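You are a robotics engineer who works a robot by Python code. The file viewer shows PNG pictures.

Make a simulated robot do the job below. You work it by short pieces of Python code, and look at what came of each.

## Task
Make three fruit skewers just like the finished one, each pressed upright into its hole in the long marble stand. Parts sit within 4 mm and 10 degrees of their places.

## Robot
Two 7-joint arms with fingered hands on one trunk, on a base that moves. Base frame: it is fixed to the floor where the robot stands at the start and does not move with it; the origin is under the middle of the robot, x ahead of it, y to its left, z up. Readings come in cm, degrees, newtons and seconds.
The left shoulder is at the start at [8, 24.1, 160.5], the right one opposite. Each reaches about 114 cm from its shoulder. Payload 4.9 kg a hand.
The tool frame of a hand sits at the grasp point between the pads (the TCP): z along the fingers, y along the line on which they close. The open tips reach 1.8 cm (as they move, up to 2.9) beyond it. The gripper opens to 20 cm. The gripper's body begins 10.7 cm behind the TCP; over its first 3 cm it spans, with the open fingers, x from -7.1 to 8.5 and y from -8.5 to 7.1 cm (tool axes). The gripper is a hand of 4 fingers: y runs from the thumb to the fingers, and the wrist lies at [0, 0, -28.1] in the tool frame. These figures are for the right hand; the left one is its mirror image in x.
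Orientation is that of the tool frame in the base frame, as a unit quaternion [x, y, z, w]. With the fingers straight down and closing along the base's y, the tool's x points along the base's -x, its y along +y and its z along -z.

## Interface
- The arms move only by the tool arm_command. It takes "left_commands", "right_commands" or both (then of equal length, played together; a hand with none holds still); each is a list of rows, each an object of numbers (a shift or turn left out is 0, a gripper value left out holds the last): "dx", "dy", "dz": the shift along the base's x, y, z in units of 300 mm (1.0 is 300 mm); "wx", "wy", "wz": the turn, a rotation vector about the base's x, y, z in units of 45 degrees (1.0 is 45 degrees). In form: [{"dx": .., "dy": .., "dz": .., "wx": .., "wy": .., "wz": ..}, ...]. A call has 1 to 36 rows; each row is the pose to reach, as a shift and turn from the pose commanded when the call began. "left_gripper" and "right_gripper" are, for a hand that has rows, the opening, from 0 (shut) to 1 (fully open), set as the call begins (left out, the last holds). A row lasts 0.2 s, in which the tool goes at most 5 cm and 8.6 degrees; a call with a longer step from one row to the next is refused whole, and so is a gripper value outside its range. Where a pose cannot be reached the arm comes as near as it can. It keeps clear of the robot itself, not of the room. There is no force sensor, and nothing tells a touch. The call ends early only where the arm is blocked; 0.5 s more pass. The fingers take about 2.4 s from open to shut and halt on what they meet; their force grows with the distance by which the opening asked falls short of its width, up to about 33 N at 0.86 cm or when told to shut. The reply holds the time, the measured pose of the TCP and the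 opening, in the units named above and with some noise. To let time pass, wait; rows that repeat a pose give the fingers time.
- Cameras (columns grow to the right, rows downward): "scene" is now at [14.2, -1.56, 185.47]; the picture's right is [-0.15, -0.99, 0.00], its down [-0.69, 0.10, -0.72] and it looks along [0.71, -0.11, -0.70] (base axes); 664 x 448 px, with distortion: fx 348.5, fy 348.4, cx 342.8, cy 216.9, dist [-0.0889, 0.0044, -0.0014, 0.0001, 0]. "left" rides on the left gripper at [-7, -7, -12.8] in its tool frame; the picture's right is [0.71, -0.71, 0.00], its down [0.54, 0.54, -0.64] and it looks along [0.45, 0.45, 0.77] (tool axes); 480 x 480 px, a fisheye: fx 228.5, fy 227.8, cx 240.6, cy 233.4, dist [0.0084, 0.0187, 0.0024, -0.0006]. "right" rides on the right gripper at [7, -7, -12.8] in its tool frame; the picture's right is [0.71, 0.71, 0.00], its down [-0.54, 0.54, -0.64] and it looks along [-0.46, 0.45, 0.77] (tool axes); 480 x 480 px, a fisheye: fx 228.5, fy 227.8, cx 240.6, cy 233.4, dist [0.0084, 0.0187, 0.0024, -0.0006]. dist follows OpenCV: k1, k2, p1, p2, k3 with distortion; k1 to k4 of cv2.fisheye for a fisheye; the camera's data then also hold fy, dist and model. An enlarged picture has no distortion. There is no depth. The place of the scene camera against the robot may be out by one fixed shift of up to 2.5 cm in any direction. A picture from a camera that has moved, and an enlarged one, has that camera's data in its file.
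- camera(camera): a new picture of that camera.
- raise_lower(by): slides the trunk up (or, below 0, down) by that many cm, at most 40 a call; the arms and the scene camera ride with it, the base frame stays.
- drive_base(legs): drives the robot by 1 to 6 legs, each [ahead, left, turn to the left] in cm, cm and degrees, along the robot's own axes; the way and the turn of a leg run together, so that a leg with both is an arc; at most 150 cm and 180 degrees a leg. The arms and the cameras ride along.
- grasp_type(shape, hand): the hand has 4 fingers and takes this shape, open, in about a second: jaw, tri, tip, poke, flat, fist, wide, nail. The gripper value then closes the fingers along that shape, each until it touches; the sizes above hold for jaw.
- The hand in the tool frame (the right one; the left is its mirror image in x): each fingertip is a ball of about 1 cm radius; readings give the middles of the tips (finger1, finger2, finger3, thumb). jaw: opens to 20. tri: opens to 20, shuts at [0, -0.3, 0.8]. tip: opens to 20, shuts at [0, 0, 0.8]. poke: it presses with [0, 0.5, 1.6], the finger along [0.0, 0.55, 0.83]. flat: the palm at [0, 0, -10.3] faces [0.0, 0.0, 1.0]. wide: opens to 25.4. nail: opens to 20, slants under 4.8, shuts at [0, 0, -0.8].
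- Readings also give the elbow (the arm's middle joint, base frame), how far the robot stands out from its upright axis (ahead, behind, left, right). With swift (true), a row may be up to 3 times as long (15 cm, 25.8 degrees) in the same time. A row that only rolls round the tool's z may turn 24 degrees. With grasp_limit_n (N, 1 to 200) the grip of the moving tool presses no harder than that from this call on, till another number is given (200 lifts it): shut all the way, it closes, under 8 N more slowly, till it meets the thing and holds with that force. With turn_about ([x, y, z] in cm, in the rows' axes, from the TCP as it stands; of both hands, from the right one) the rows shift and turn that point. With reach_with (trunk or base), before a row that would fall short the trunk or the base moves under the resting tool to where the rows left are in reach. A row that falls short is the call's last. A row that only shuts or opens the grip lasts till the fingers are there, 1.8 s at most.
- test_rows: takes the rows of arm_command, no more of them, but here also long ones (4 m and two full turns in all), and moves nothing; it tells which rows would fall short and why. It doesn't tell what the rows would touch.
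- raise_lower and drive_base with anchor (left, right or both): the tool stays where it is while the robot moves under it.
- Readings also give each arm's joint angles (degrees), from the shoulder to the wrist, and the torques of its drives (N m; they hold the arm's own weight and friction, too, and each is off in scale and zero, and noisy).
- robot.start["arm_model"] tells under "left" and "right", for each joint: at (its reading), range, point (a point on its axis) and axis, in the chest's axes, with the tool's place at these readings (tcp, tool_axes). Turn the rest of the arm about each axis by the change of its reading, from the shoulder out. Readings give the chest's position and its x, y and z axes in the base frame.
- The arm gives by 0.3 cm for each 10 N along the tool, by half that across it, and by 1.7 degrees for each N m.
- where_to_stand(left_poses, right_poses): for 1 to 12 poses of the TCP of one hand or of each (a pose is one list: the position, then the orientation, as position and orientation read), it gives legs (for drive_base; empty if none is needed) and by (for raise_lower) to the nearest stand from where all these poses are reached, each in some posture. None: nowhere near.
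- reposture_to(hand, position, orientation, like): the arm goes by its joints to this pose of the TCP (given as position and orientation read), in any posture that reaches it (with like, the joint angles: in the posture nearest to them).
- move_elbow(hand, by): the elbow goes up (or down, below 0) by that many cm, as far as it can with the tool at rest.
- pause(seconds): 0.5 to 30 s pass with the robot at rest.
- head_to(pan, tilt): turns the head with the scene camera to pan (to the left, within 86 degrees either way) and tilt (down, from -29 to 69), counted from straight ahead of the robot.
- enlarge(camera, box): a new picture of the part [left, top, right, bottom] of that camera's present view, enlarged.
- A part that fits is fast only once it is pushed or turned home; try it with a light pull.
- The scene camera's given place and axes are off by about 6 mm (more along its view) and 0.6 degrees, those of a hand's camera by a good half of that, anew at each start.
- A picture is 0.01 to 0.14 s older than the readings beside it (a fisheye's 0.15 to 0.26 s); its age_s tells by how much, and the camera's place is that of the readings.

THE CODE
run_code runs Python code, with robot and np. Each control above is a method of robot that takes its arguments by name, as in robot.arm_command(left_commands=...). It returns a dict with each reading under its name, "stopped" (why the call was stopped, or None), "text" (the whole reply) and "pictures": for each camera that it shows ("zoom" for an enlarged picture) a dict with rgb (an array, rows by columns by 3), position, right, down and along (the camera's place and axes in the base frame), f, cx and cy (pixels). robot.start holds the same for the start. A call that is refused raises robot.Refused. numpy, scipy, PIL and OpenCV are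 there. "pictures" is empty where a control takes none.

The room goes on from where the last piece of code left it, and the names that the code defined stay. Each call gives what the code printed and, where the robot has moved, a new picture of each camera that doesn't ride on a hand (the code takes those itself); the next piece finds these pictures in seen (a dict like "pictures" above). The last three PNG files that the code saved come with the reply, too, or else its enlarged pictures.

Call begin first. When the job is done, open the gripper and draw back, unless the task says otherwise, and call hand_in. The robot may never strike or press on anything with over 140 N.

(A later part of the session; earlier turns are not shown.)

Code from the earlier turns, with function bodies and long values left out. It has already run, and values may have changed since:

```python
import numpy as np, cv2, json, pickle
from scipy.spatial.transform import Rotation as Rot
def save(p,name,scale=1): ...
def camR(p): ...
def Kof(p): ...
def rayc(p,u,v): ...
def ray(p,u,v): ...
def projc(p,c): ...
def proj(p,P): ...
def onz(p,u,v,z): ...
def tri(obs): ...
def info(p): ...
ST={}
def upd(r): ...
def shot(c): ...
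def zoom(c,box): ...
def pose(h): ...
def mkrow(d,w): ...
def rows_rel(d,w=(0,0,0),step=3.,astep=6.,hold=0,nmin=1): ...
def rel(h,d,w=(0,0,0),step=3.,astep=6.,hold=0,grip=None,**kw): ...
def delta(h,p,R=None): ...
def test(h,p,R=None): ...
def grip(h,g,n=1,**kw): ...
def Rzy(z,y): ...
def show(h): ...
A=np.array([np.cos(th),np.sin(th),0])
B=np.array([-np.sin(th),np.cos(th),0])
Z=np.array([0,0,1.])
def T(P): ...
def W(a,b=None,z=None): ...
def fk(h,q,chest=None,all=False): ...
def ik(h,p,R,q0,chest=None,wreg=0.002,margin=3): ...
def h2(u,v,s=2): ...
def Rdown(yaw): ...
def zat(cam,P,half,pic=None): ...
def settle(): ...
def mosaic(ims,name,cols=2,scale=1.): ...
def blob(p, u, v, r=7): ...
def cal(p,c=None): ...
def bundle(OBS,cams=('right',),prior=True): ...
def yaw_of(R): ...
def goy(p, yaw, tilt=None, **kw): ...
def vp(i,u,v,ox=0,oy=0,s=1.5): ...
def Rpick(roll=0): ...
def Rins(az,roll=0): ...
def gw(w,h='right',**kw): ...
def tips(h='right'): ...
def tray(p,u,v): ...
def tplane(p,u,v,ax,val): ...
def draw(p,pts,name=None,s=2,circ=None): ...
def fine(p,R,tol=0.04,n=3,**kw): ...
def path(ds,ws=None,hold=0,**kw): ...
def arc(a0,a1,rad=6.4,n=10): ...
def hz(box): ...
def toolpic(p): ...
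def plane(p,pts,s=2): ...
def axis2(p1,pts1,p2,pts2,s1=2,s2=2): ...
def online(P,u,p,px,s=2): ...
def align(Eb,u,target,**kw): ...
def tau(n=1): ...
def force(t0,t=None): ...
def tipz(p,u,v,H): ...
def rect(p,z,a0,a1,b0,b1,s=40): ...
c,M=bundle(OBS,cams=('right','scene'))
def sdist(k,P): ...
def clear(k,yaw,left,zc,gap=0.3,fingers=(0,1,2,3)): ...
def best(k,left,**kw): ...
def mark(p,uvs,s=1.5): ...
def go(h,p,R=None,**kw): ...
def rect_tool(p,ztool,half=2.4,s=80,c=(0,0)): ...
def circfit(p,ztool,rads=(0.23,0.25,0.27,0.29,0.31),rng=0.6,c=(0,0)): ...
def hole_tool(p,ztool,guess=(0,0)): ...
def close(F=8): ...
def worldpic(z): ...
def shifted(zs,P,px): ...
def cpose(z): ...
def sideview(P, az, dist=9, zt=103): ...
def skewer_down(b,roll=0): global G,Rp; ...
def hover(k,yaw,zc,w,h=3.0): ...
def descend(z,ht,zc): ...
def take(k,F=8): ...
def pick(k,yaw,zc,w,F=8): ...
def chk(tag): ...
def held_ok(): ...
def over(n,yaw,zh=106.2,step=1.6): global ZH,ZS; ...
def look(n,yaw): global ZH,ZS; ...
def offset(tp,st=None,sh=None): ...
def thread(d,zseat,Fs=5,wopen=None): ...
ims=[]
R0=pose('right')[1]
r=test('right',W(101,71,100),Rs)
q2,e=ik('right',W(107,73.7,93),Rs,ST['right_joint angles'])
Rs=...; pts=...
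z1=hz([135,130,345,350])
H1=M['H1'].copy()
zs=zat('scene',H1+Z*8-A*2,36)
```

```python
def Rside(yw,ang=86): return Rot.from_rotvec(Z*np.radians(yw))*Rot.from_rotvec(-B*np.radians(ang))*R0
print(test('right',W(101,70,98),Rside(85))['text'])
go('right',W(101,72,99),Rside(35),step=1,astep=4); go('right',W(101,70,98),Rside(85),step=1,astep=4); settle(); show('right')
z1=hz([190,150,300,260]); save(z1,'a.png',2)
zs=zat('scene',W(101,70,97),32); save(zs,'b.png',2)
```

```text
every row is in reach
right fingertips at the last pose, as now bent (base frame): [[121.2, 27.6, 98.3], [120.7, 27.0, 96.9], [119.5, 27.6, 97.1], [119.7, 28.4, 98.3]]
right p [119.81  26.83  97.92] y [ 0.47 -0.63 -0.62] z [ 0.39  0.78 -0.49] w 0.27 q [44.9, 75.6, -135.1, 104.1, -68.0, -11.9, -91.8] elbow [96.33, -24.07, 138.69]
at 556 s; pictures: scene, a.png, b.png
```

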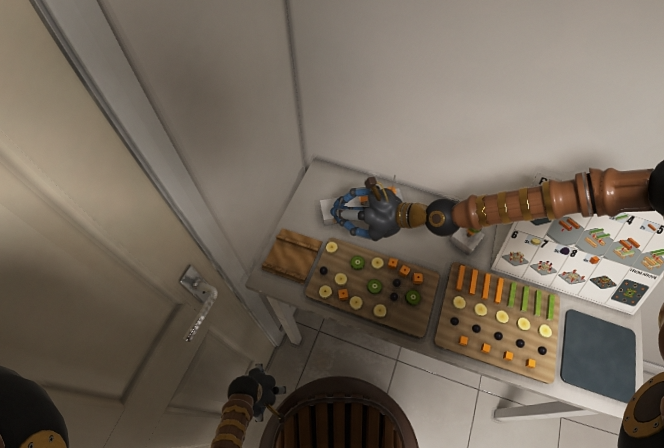

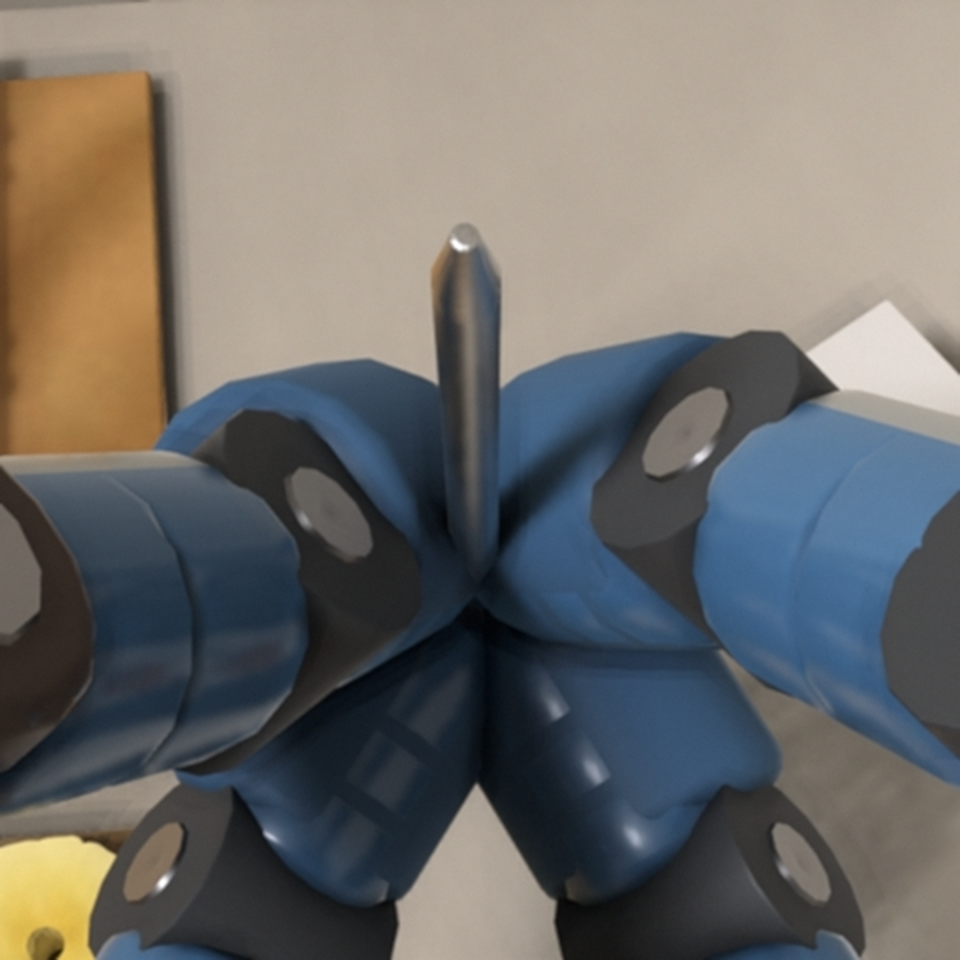

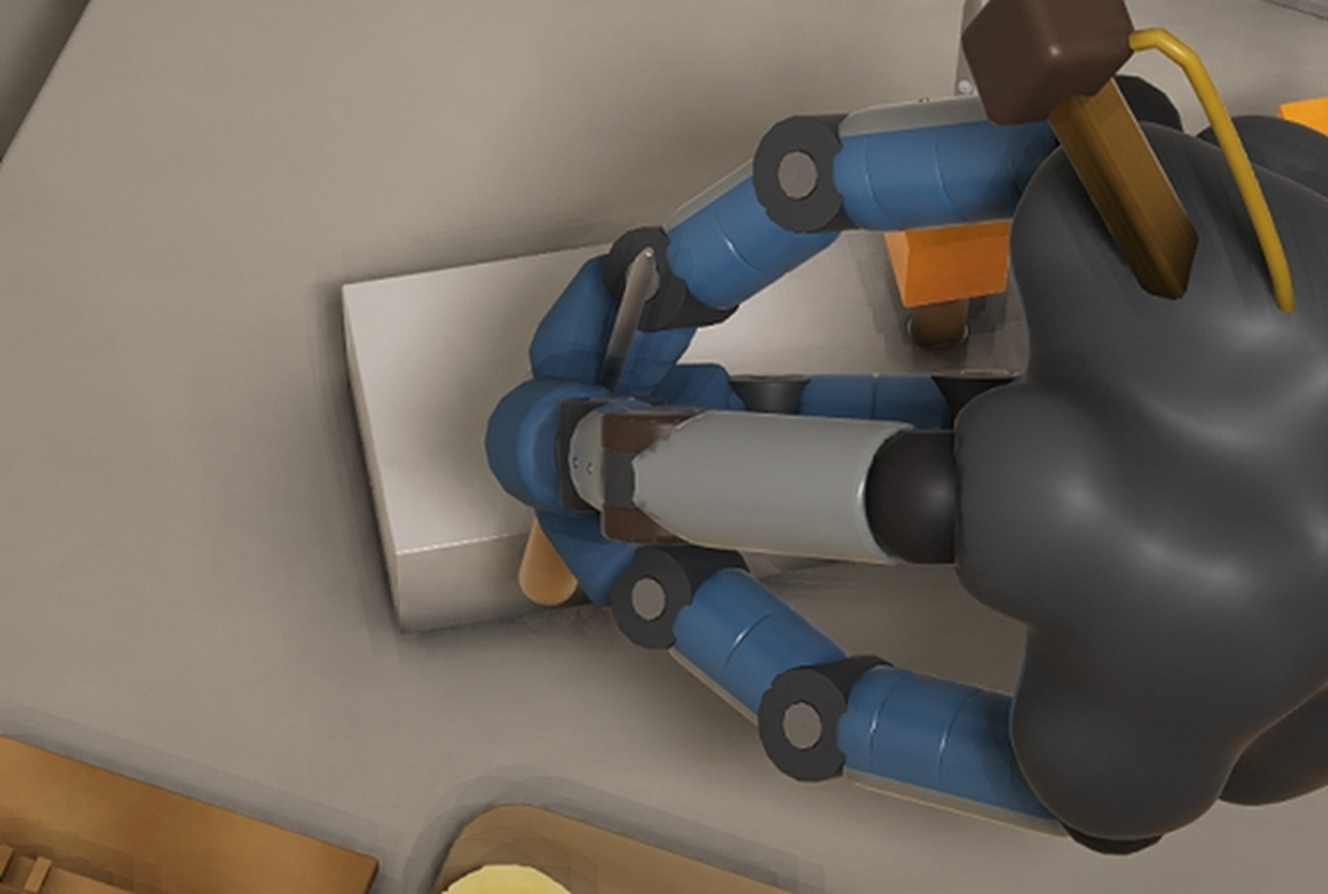

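```python
p=(pose('right')[0]+cpose(z1)[0])/2; R=cpose(z1)[1]; z1['tcp']=(p,R); wp=worldpic(z1)
# align the scene camera on a finger joint seen by both cameras (finger1's middle pin)
pin,e=tri([(wp,*h2(686,432)),(cal(zs),*h2(640,262))]); print('pin',e)
P,u=axis2(wp,[(463,238),(467,300),(473,540)],zs,[(649,254),(611,380),(549,577)])
tipw,e=tri([(wp,*h2(463,238)),(cal(zs),*h2(649,254))]); print('tip',T(tipw),e)
Eb=online(P,u,zs,(549,578)); print('axis',T(u),np.degrees(np.arccos(u[2])),'bottom',T(Eb),np.linalg.norm(Eb-tipw))
Et=R.inv().apply(Eb-p); Tt=R.inv().apply(tipw-p); ut=R.inv().apply(u); print('tool: bottom',Et,'tip',Tt,'u',ut,np.degrees(np.arccos(-ut[2])))
Gt=Et+ut*((np.array([0,0,.8])-Et)@ut); print('grasp pt',Gt,np.linalg.norm(Gt-Et),ST['right_fingertips'])
```

```text
pin [0.07 0.07]
tip [100.82  69.43 104.53] [0.11 0.11]
axis [-0.04 -0.17  0.99] 9.935391691311152 bottom [101.37  71.66  91.09] 13.643160390407363
tool: bottom [-3.39  3.65  5.06] tip [ 3.83 -4.11 -3.53] u [ 0.53 -0.56 -0.63] 50.66036300901587
grasp pt [ 0.08 -0.04  0.9 ] 6.550867297568833 [[1.06, 0.04, 0.86], [0.05, 1.03, 0.83], [-0.92, -0.07, 0.73], [0.05, -1.12, 0.78]]
at 556 s; pictures: none, as the robot has not moved
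```

```python
go('right',W(99,72,99.5),Rside(35),step=1,astep=4); print(ST['right_width'])
go('right',W(95,75,99.5),Rside(5,55),step=1,astep=4); print(ST['right_width'])
go('right',W(91,78,97),Rside(0,26),step=1,astep=3); go('right',W(89.5,78.5,94.5),Rside(0,26),step=0.7); settle(); show('right')
ims=[hz([160,110,330,340])]
for i in range(2):
    upd(robot.pause(seconds=3)); ims.append(hz([160,110,330,340])); print(ST['right_width'])
mosaic(ims,'a.png',3,1); zs=zat('scene',W(88,78.5,92),30); save(zs,'b.png',1.5)
```

```text
0.28
0.26
right p [112.36  39.37  94.52] y [-0.92 -0.39 -0.  ] z [ 0. -0. -1.] w 0.18 q [13.1, 46.9, -86.0, 92.6, 46.7, -94.6, -128.7] elbow [97.96, 0.46, 122.03]
0.15
0.24
at 574 s; pictures: scene, a.png, b.png
```

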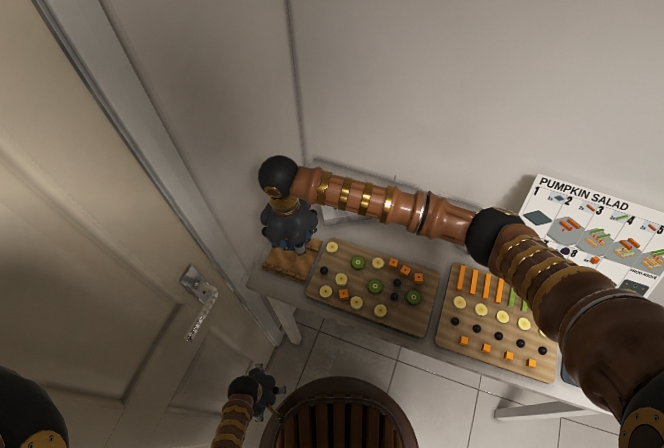

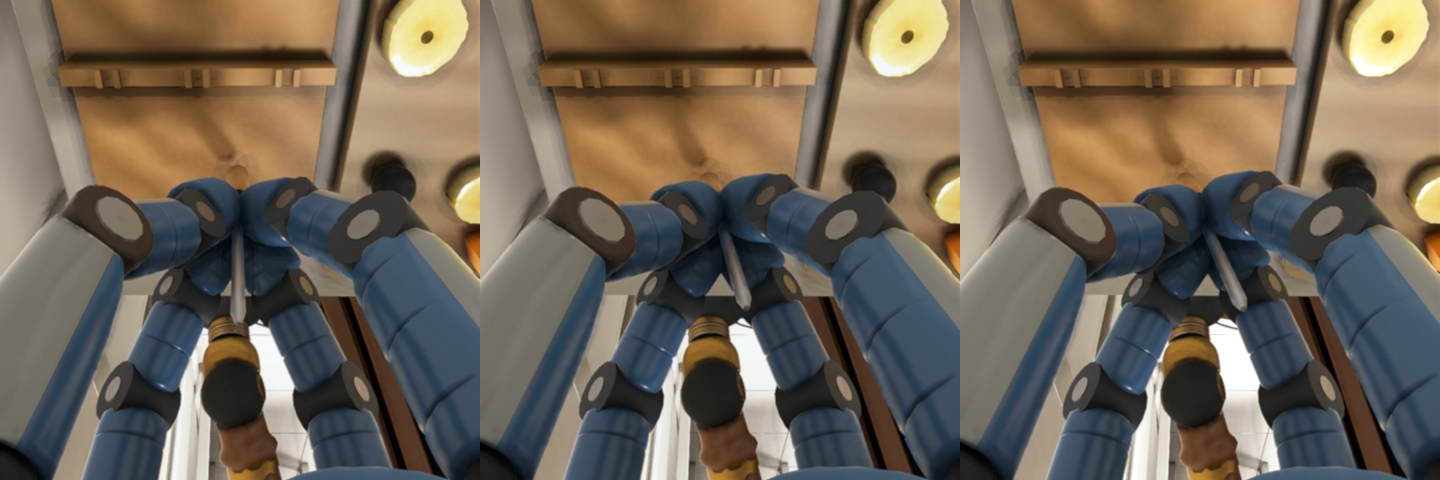

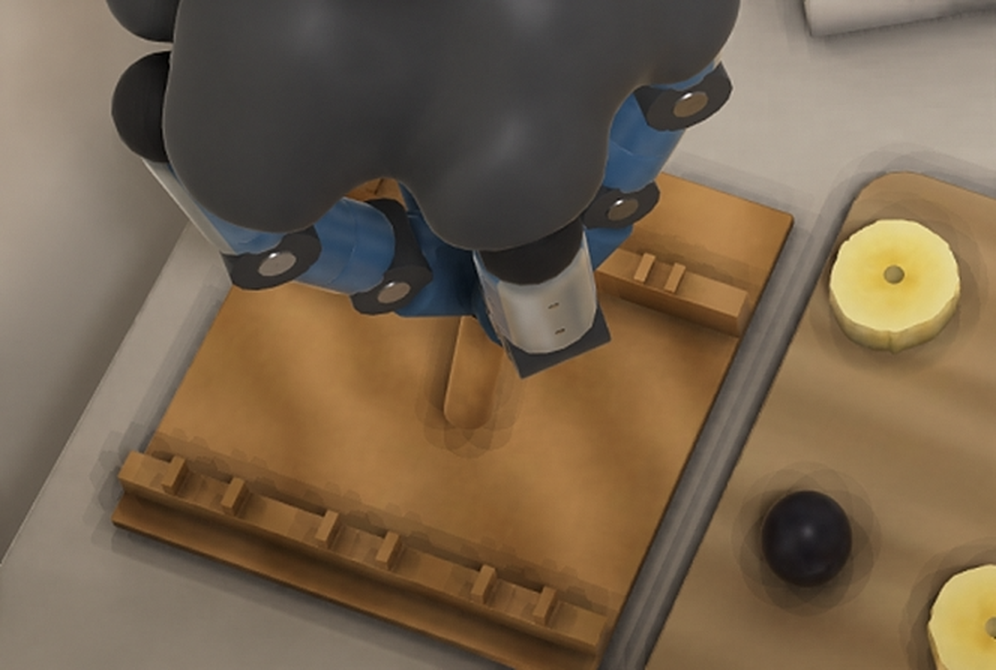

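```python
rel('right',Z*5.5,step=1); go('right',W(100,76,100),Rdown(90),step=1.5,astep=5)
go('right',W(106.8,74.0,99.8),Rot.from_rotvec(-A*np.radians(8))*Rdown(53),step=1.2,astep=5); settle(); print(ST['right_width'],ST['right_fingertips']); show('right')
z1=hz([160,125,330,315]); save(z1,'a.png',2)
zs=zat('scene',H1+Z*7,30); save(zs,'b.png',2)
```

```text
0.2 [[1.17, 0.23, 0.86], [0.18, 0.72, 0.72], [-0.4, -0.12, 0.41], [-0.02, -0.95, 0.81]]
right p [126.8   28.7   99.72] y [-0.52  0.85 -0.08] z [-0.06 -0.13 -0.99] w 0.2 q [9.0, 48.4, -63.7, 76.0, 40.3, -107.0, -70.5] elbow [99.62, 1.88, 124.15]
at 580 s; pictures: scene, a.png, b.png
```

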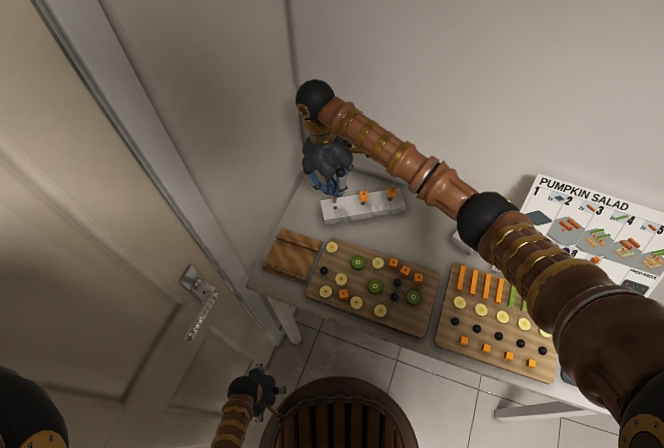

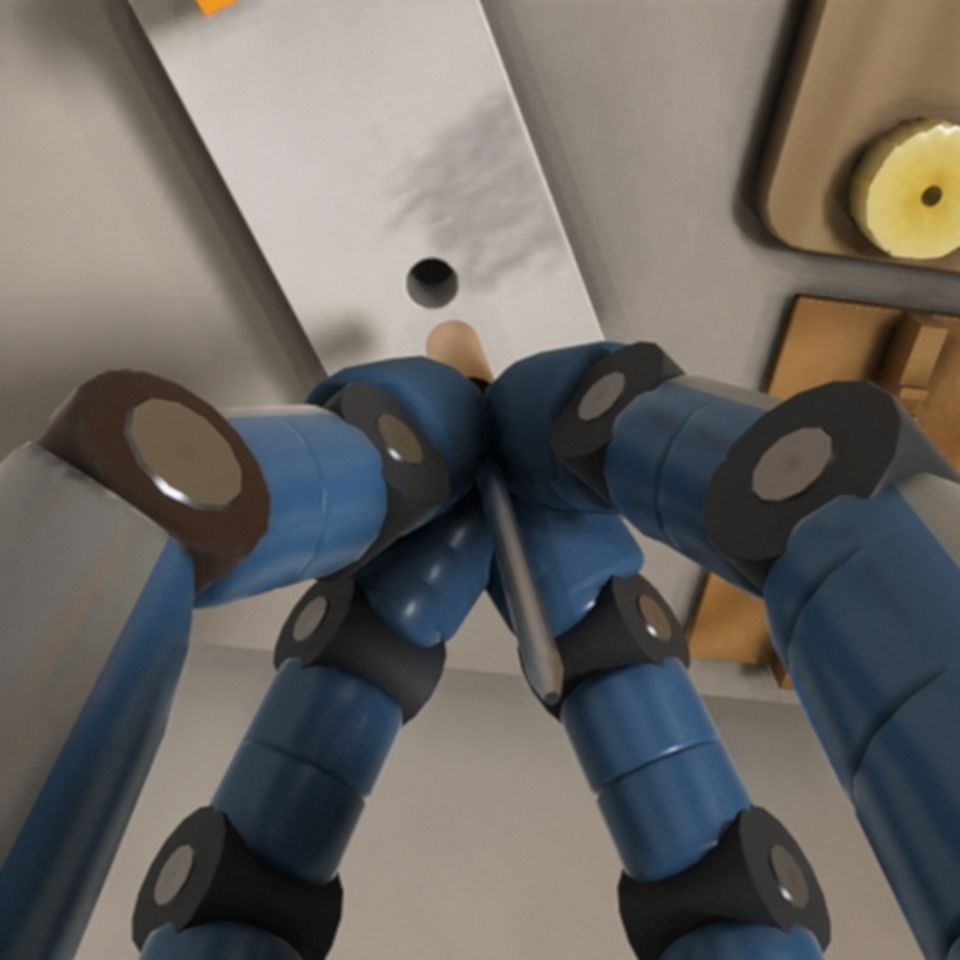

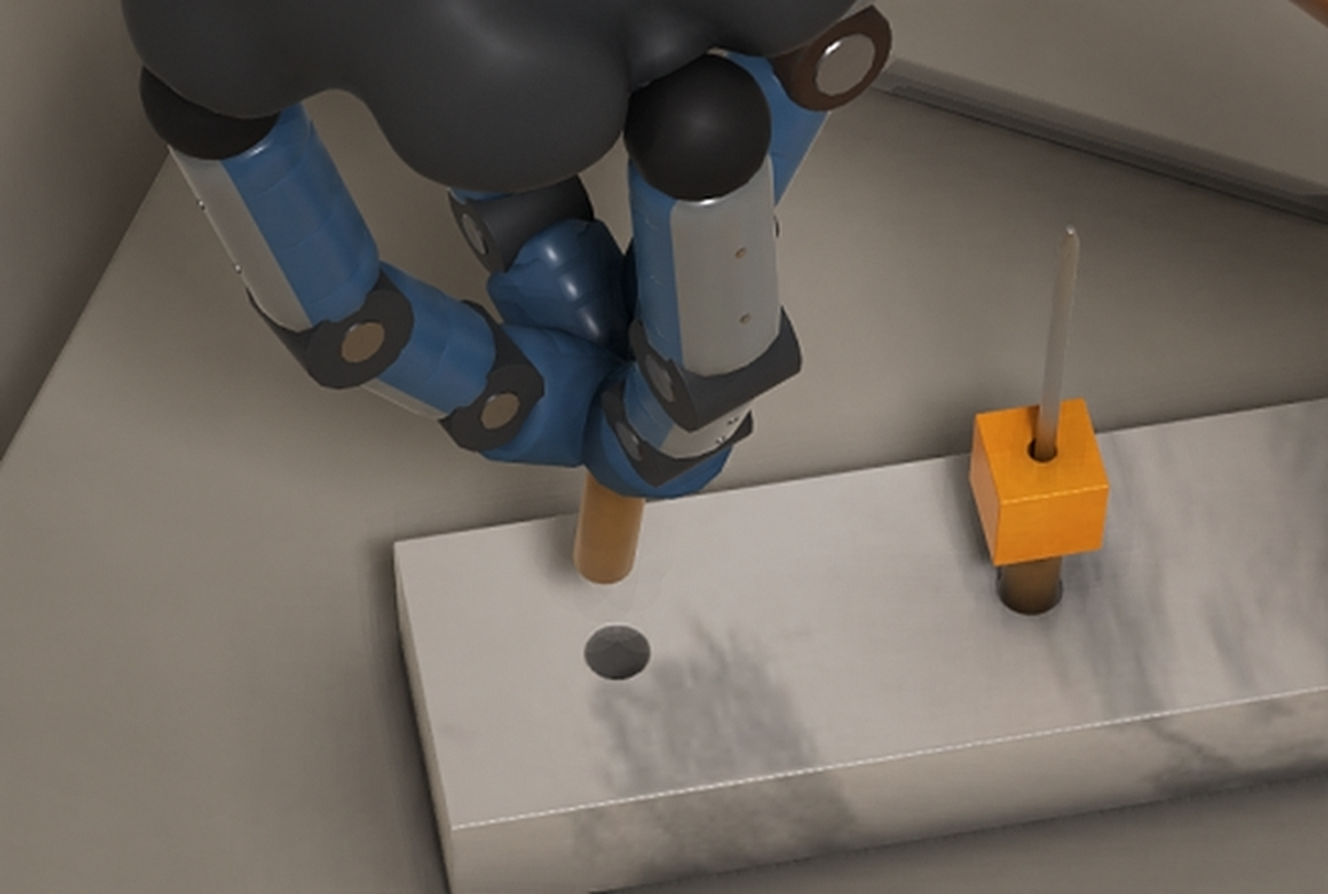

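```python
Eb,e=tri([(cal(z1),*h2(453,346)),(cal(zs),*h2(603,560))]); print('bottom',T(Eb),e)
o,d=ray(cal(z1),*h2(552,698)); b_=d@(o-Eb); t=-b_-np.sqrt(b_**2-((o-Eb)@(o-Eb)-13.6**2)); tp_=o+d*t; u=(tp_-Eb)/13.6; print('tip',T(tp_),T(u),np.degrees(np.arccos(u[2])))
Hn,e=tri([(cal(z1),*h2(432,283)),(cal(zs),*h2(617,652))]); print('hole',T(Hn),e,T(H1))
align(Eb,u,Hn+Z*0.9); print(ST['right_width']); show('right')
z1=hz([195,140,295,290]); save(z1,'a.png',2)
zs=zat('scene',H1+Z*4,22); save(zs,'b.png',2)
```

```text
bottom [107.02  74.01  92.02] [0.02 0.02]
tip [106.49  72.41 105.52] [-0.04 -0.12  0.99] 7.126625669670304
hole [107.49  73.93  88.14] [0.03 0.03] [107.42  73.9   88.25]
0.2
right p [127.76  29.17  96.79] y [-0.53  0.84 -0.12] z [-0.13 -0.22 -0.97] w 0.2 q [1.5, 51.9, -63.3, 61.6, 41.6, -105.8, -73.0] elbow [101.44, 6.26, 126.33]
at 582 s; pictures: scene, a.png, b.png
```

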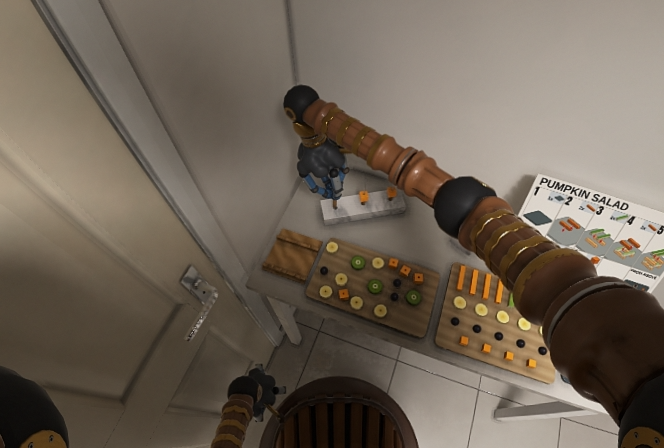

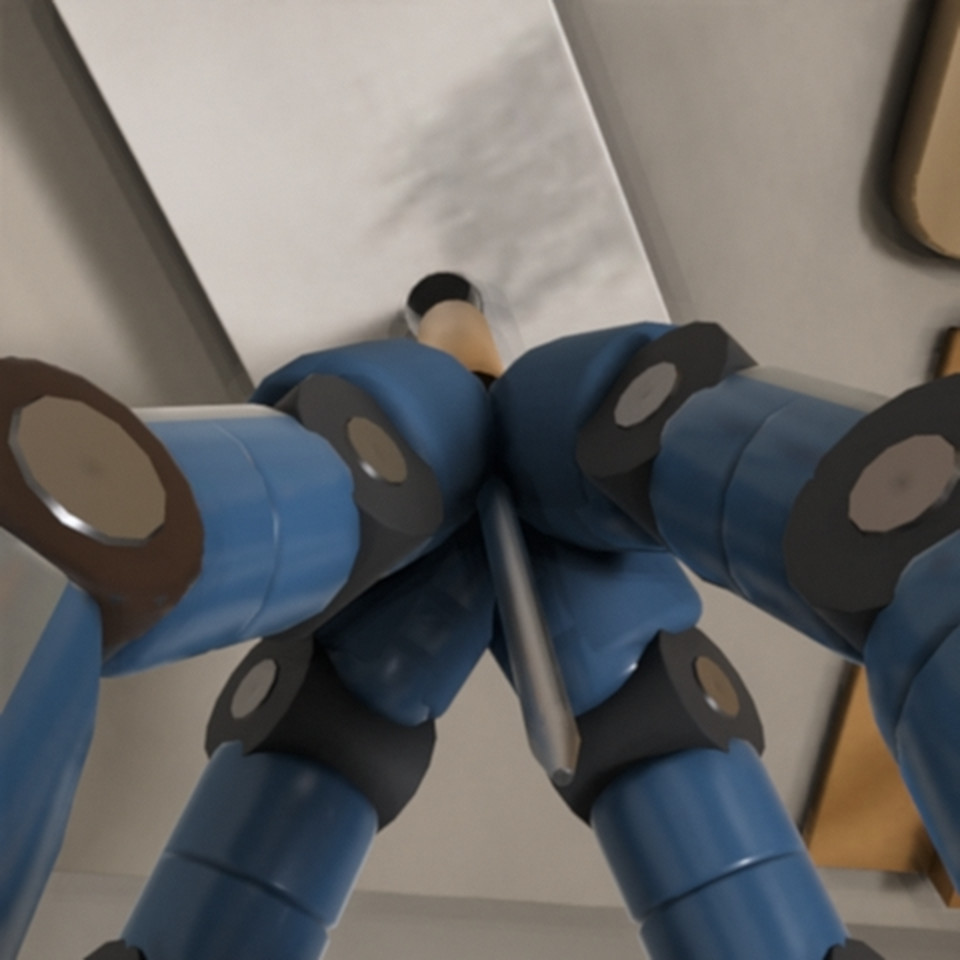

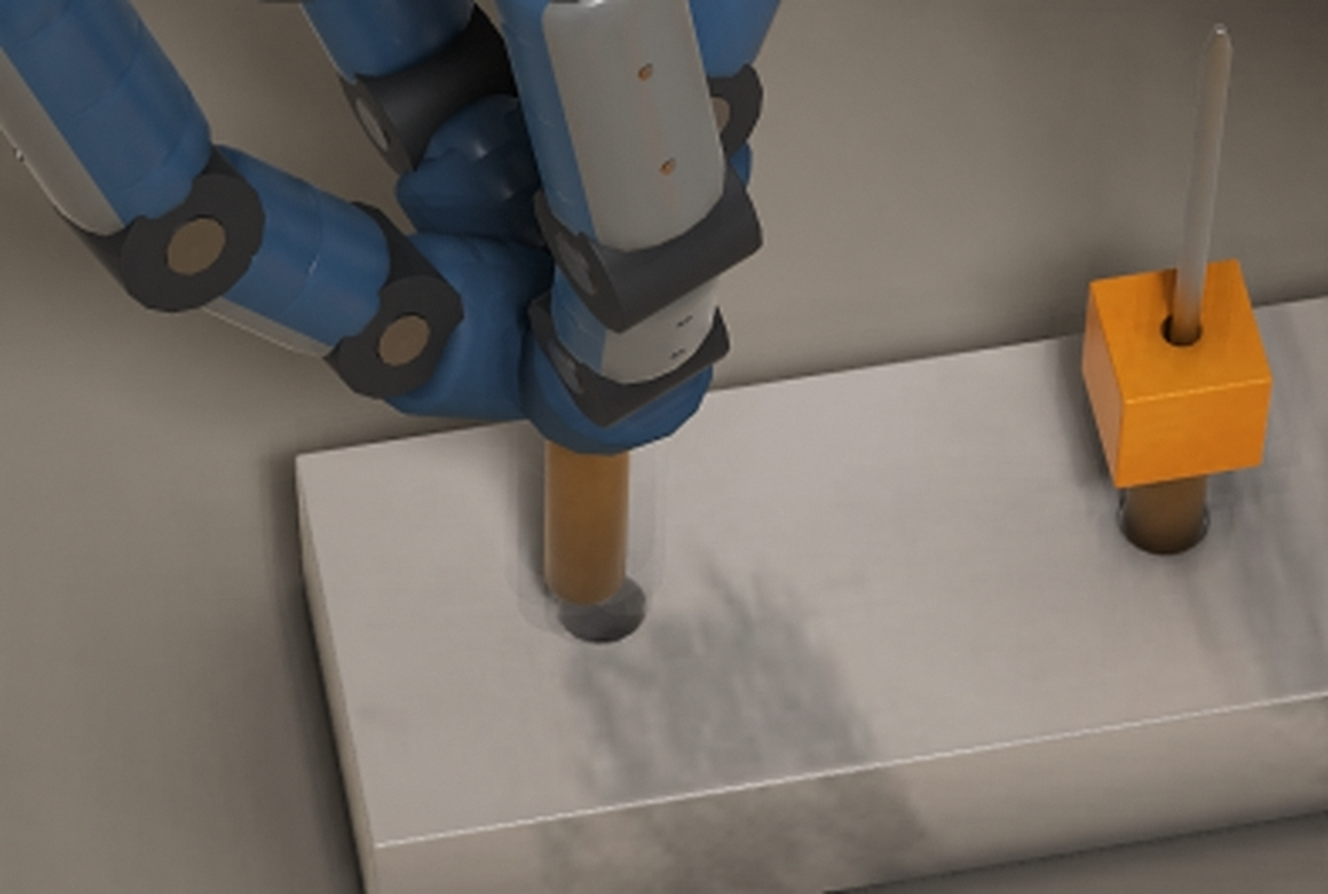

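```python
Eb,e=tri([(cal(z1),*h2(454,336)),(cal(zs),*h2(586,570))]); print('bottom',T(Eb),e)
o,d=ray(cal(z1),*h2(562,777)); b_=d@(o-Eb); t=-b_-np.sqrt(b_**2-((o-Eb)@(o-Eb)-13.6**2)); tp_=o+d*t; u=(tp_-Eb)/13.6; print('tip',T(tp_),T(u),np.degrees(np.arccos(u[2])))
Hn,e=tri([(cal(z1),*h2(444,309)),(cal(zs),*h2(602,606))]); print('hole',T(Hn),e,T(H1))
d=Hn+Z*0.4-Eb; print(T(d)); rel('right',d,step=0.2); settle()
z1=hz([195,140,295,290]); save(z1,'a.png',2)
zs=zat('scene',H1+Z*4,22); save(zs,'b.png',2)
```

```text
bottom [107.28  74.02  89.3 ] [0.08 0.08]
tip [107.57  73.64 102.89] [ 0.02 -0.03  1.  ] 2.02905847880985
hole [107.4   73.83  88.28] [0.08 0.08] [107.42  73.9   88.25]
[ 0.12 -0.19 -0.61]
at 584 s; pictures: scene, a.png, b.png
```

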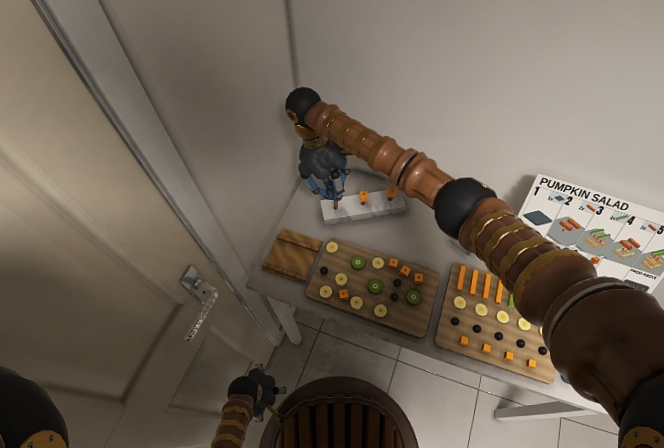

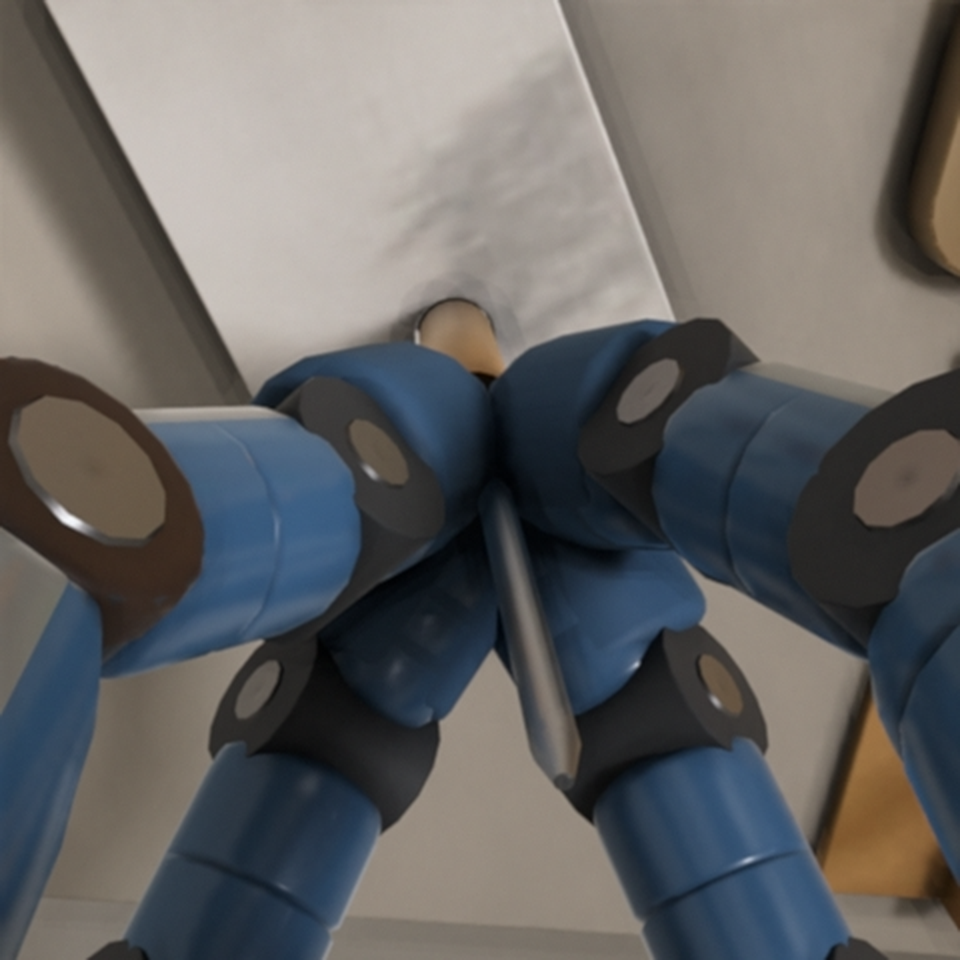

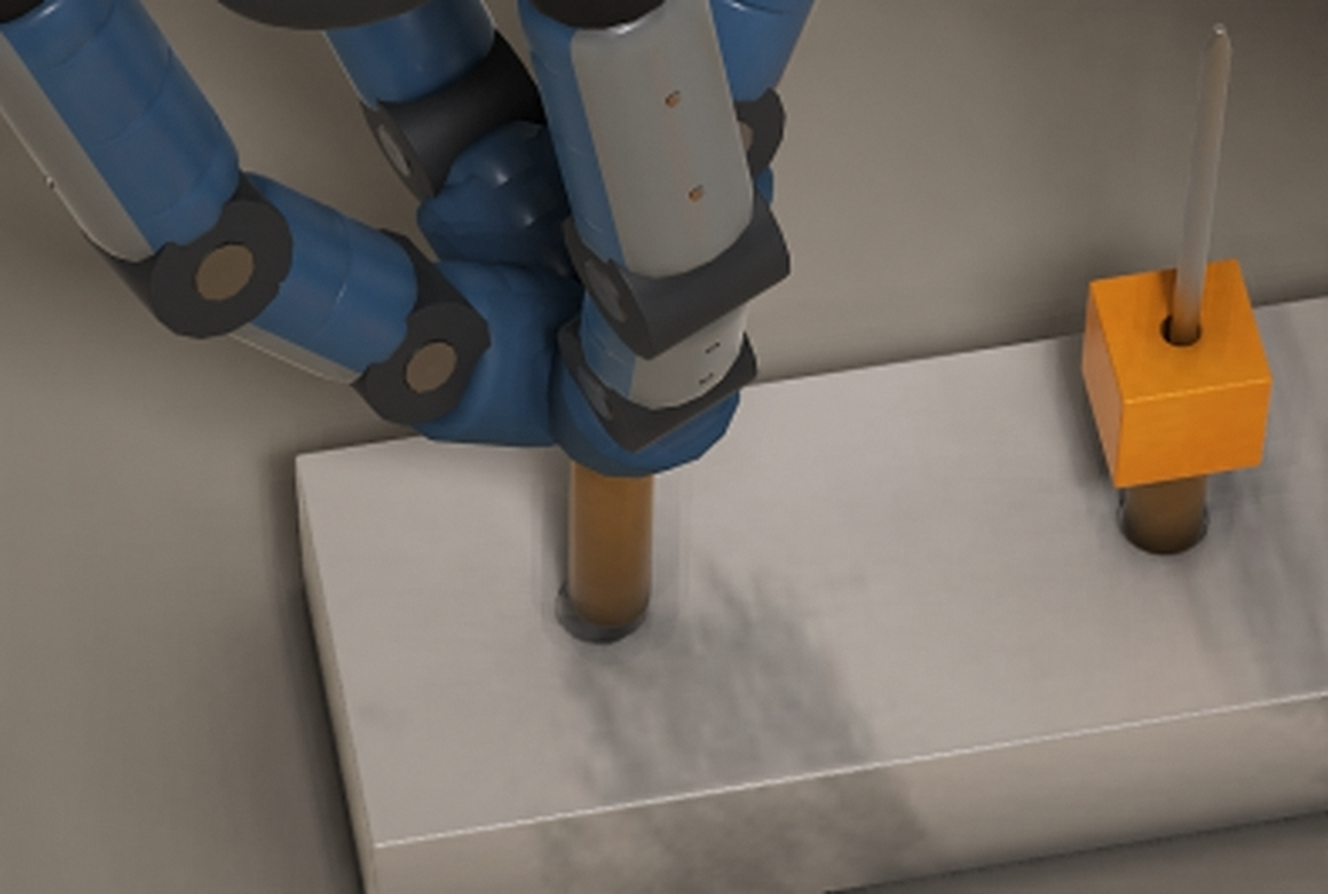

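```python
rel('right',W(-0.03,0.1,-0.1),step=0.1); settle(); t0=tau(2)
ok=True
for dz in (0.45,0.5,0.7):
    rel('right',W(0,0.03,-dz),step=0.15); settle(); F=force(t0); print(dz,T(pose('right')[0]),F)
    if F[2]>3: ok=False; break
ims=[hz([195,140,295,310])]
if ok:
    for i in range(16):
        rel('right',-Z*0.3,step=0.15); settle(); F=force(t0); print(i,T(pose('right')[0]),'F',F,ST['right_width'])
        if F[2]>19 or pose('right')[0][2]<92.0: break
ims.append(hz([195,140,295,310])); mosaic(ims,'a.png',2,1.5); zs=zat('scene',H1+Z*4,22); save(zs,'b.png',1.5)
```

```text
0.45 [107.6   74.78  95.76] [-0.65 -0.3   3.29]
at 587 s; pictures: scene, a.png, b.png
```

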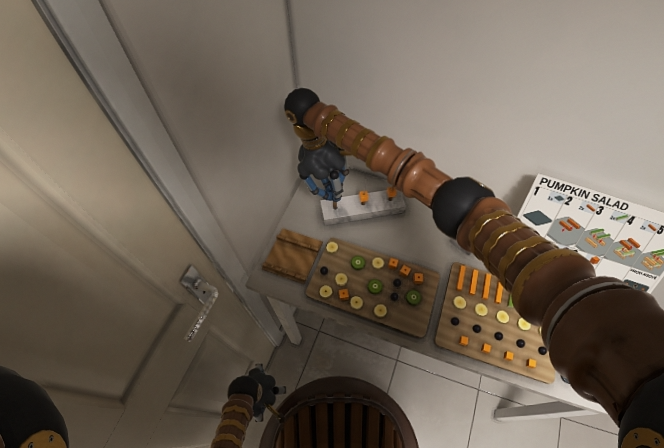

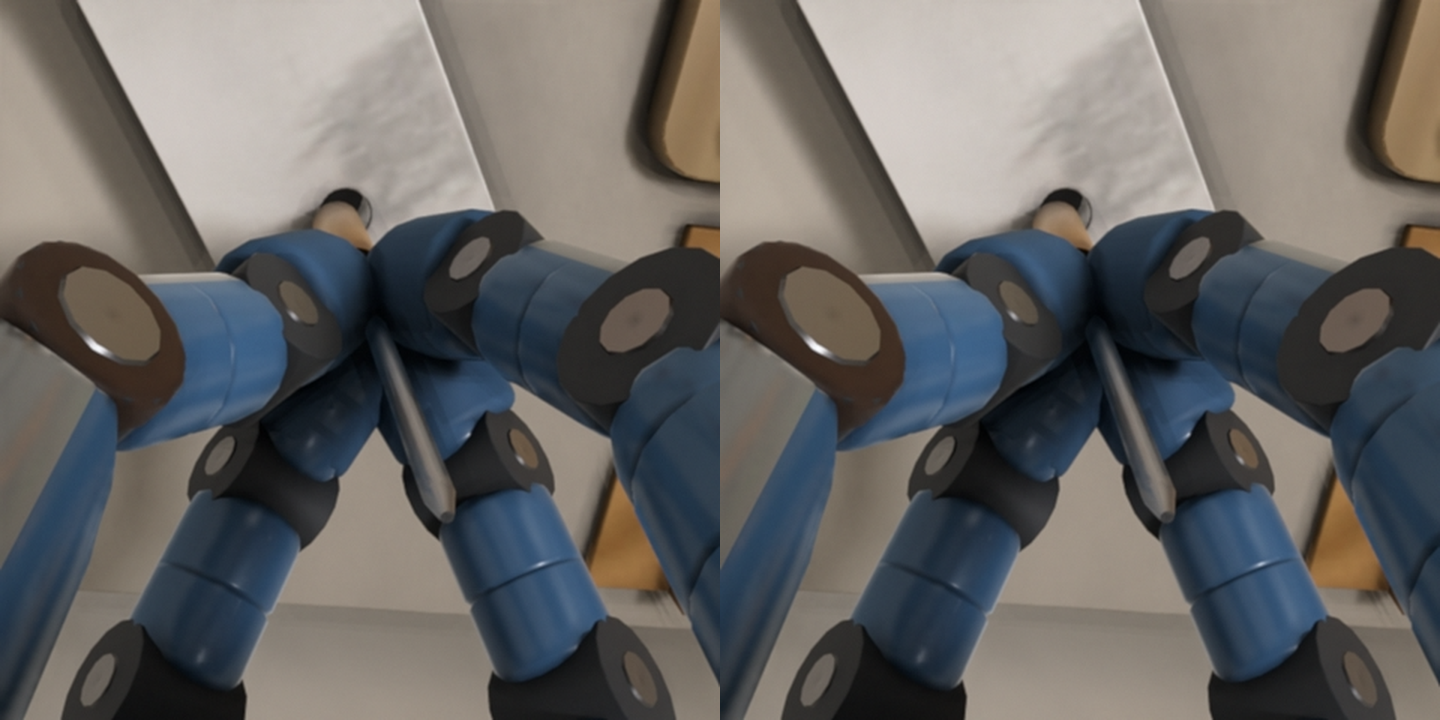

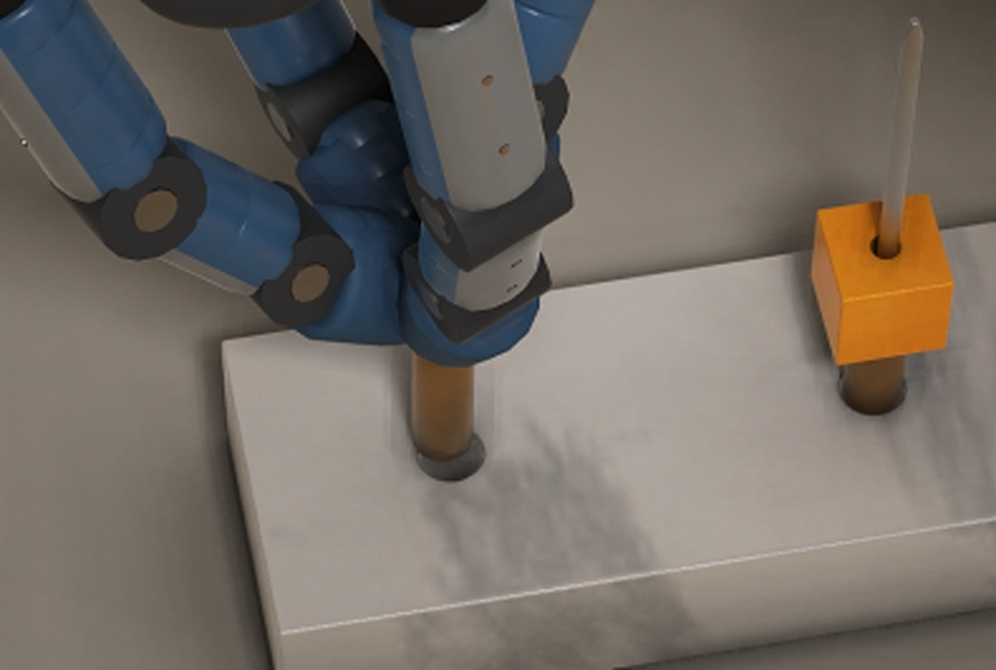

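```python
z1=ims[-1]
Eb=onz(cal(z1),*h2(339,227,1.5),88.45); Hn=onz(cal(z1),*h2(345,213,1.5),88.25); d1=Hn-Eb
Eb=onz(cal(zs),*h2(443,436,1.5),88.45); Hn=onz(cal(zs),*h2(451,455,1.5),88.25); d2=Hn-Eb; print(T(d1),T(d2))
d=(d1+d2)/2; d[2]=0
rel('right',Z*0.4,step=0.2); rel('right',d*0.9,step=0.2); settle()
z1=hz([205,150,275,220]); save(z1,'a.png',1.5)
zs=zat('scene',H1+Z*2,16); save(zs,'b.png',1.5)
```

```text
[-0.12 -0.31 -0.2 ] [-0.24 -0.26 -0.2 ]
at 589 s; pictures: scene, a.png, b.png
```

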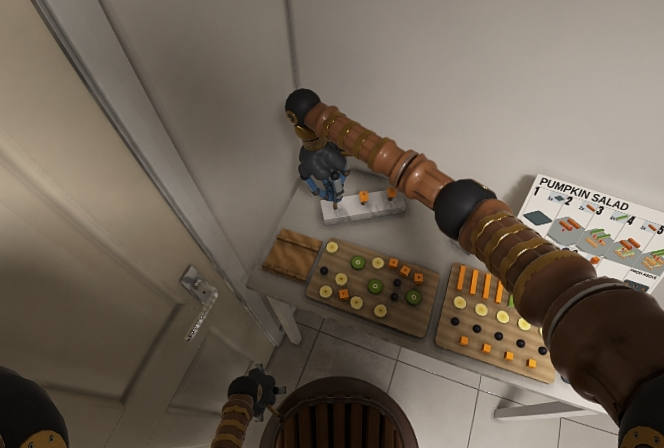

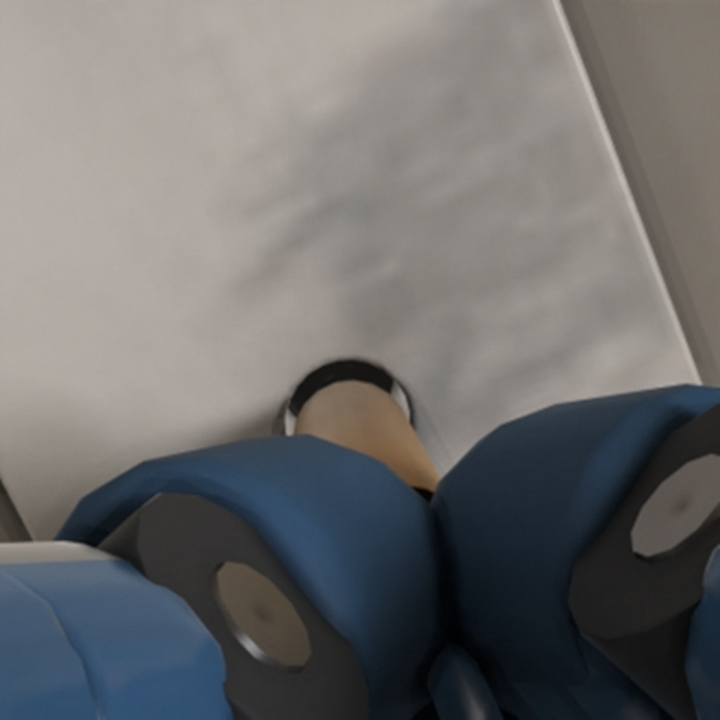

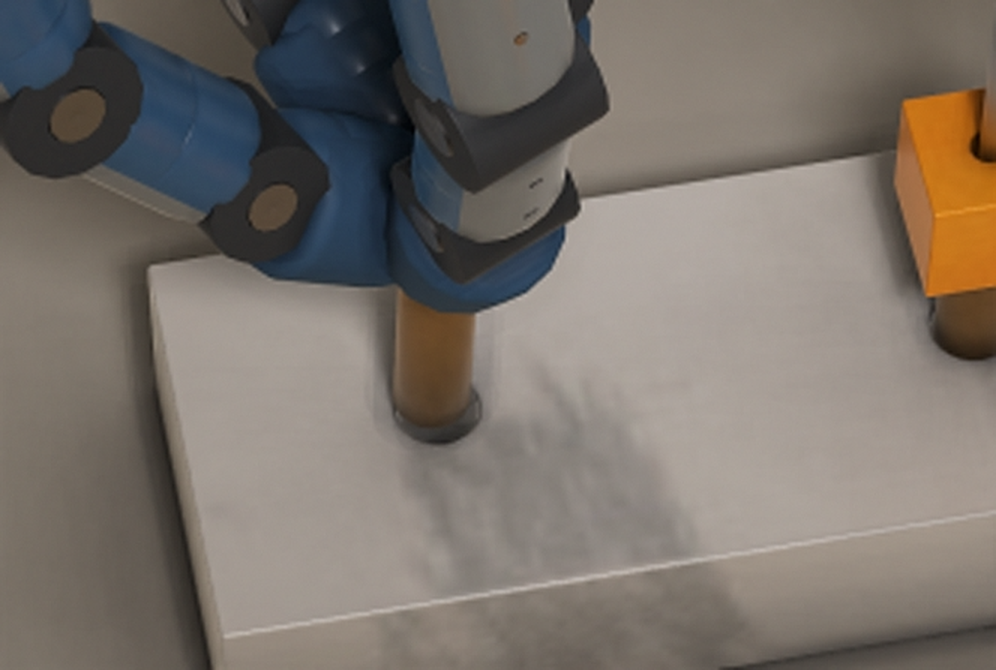

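```python
ok=True
for dz,db in ((0.6,-0.05),(0.4,0)):
    rel('right',W(0,db,-dz),step=0.2); settle(); F=force(t0); print(dz,T(pose('right')[0]),F)
    if F[2]>3: ok=False; break
z1=hz([195,140,295,310]); zs=zat('scene',H1+Z*4,22)
draw(z1,[H1,H1+Z*3,H1+Z*8,H1+Z*13],'a.png',2); draw(zs,[H1,H1+Z*3,H1+Z*8,H1+Z*13],'b.png',1.5);
```

```text
0.6 [107.46  74.46  95.38] [ 0.2   0.34 -0.25]
0.4 [107.35  74.49  94.92] [-0.03  0.08 -0.65]
at 592 s; pictures: scene, a.png, b.png
```

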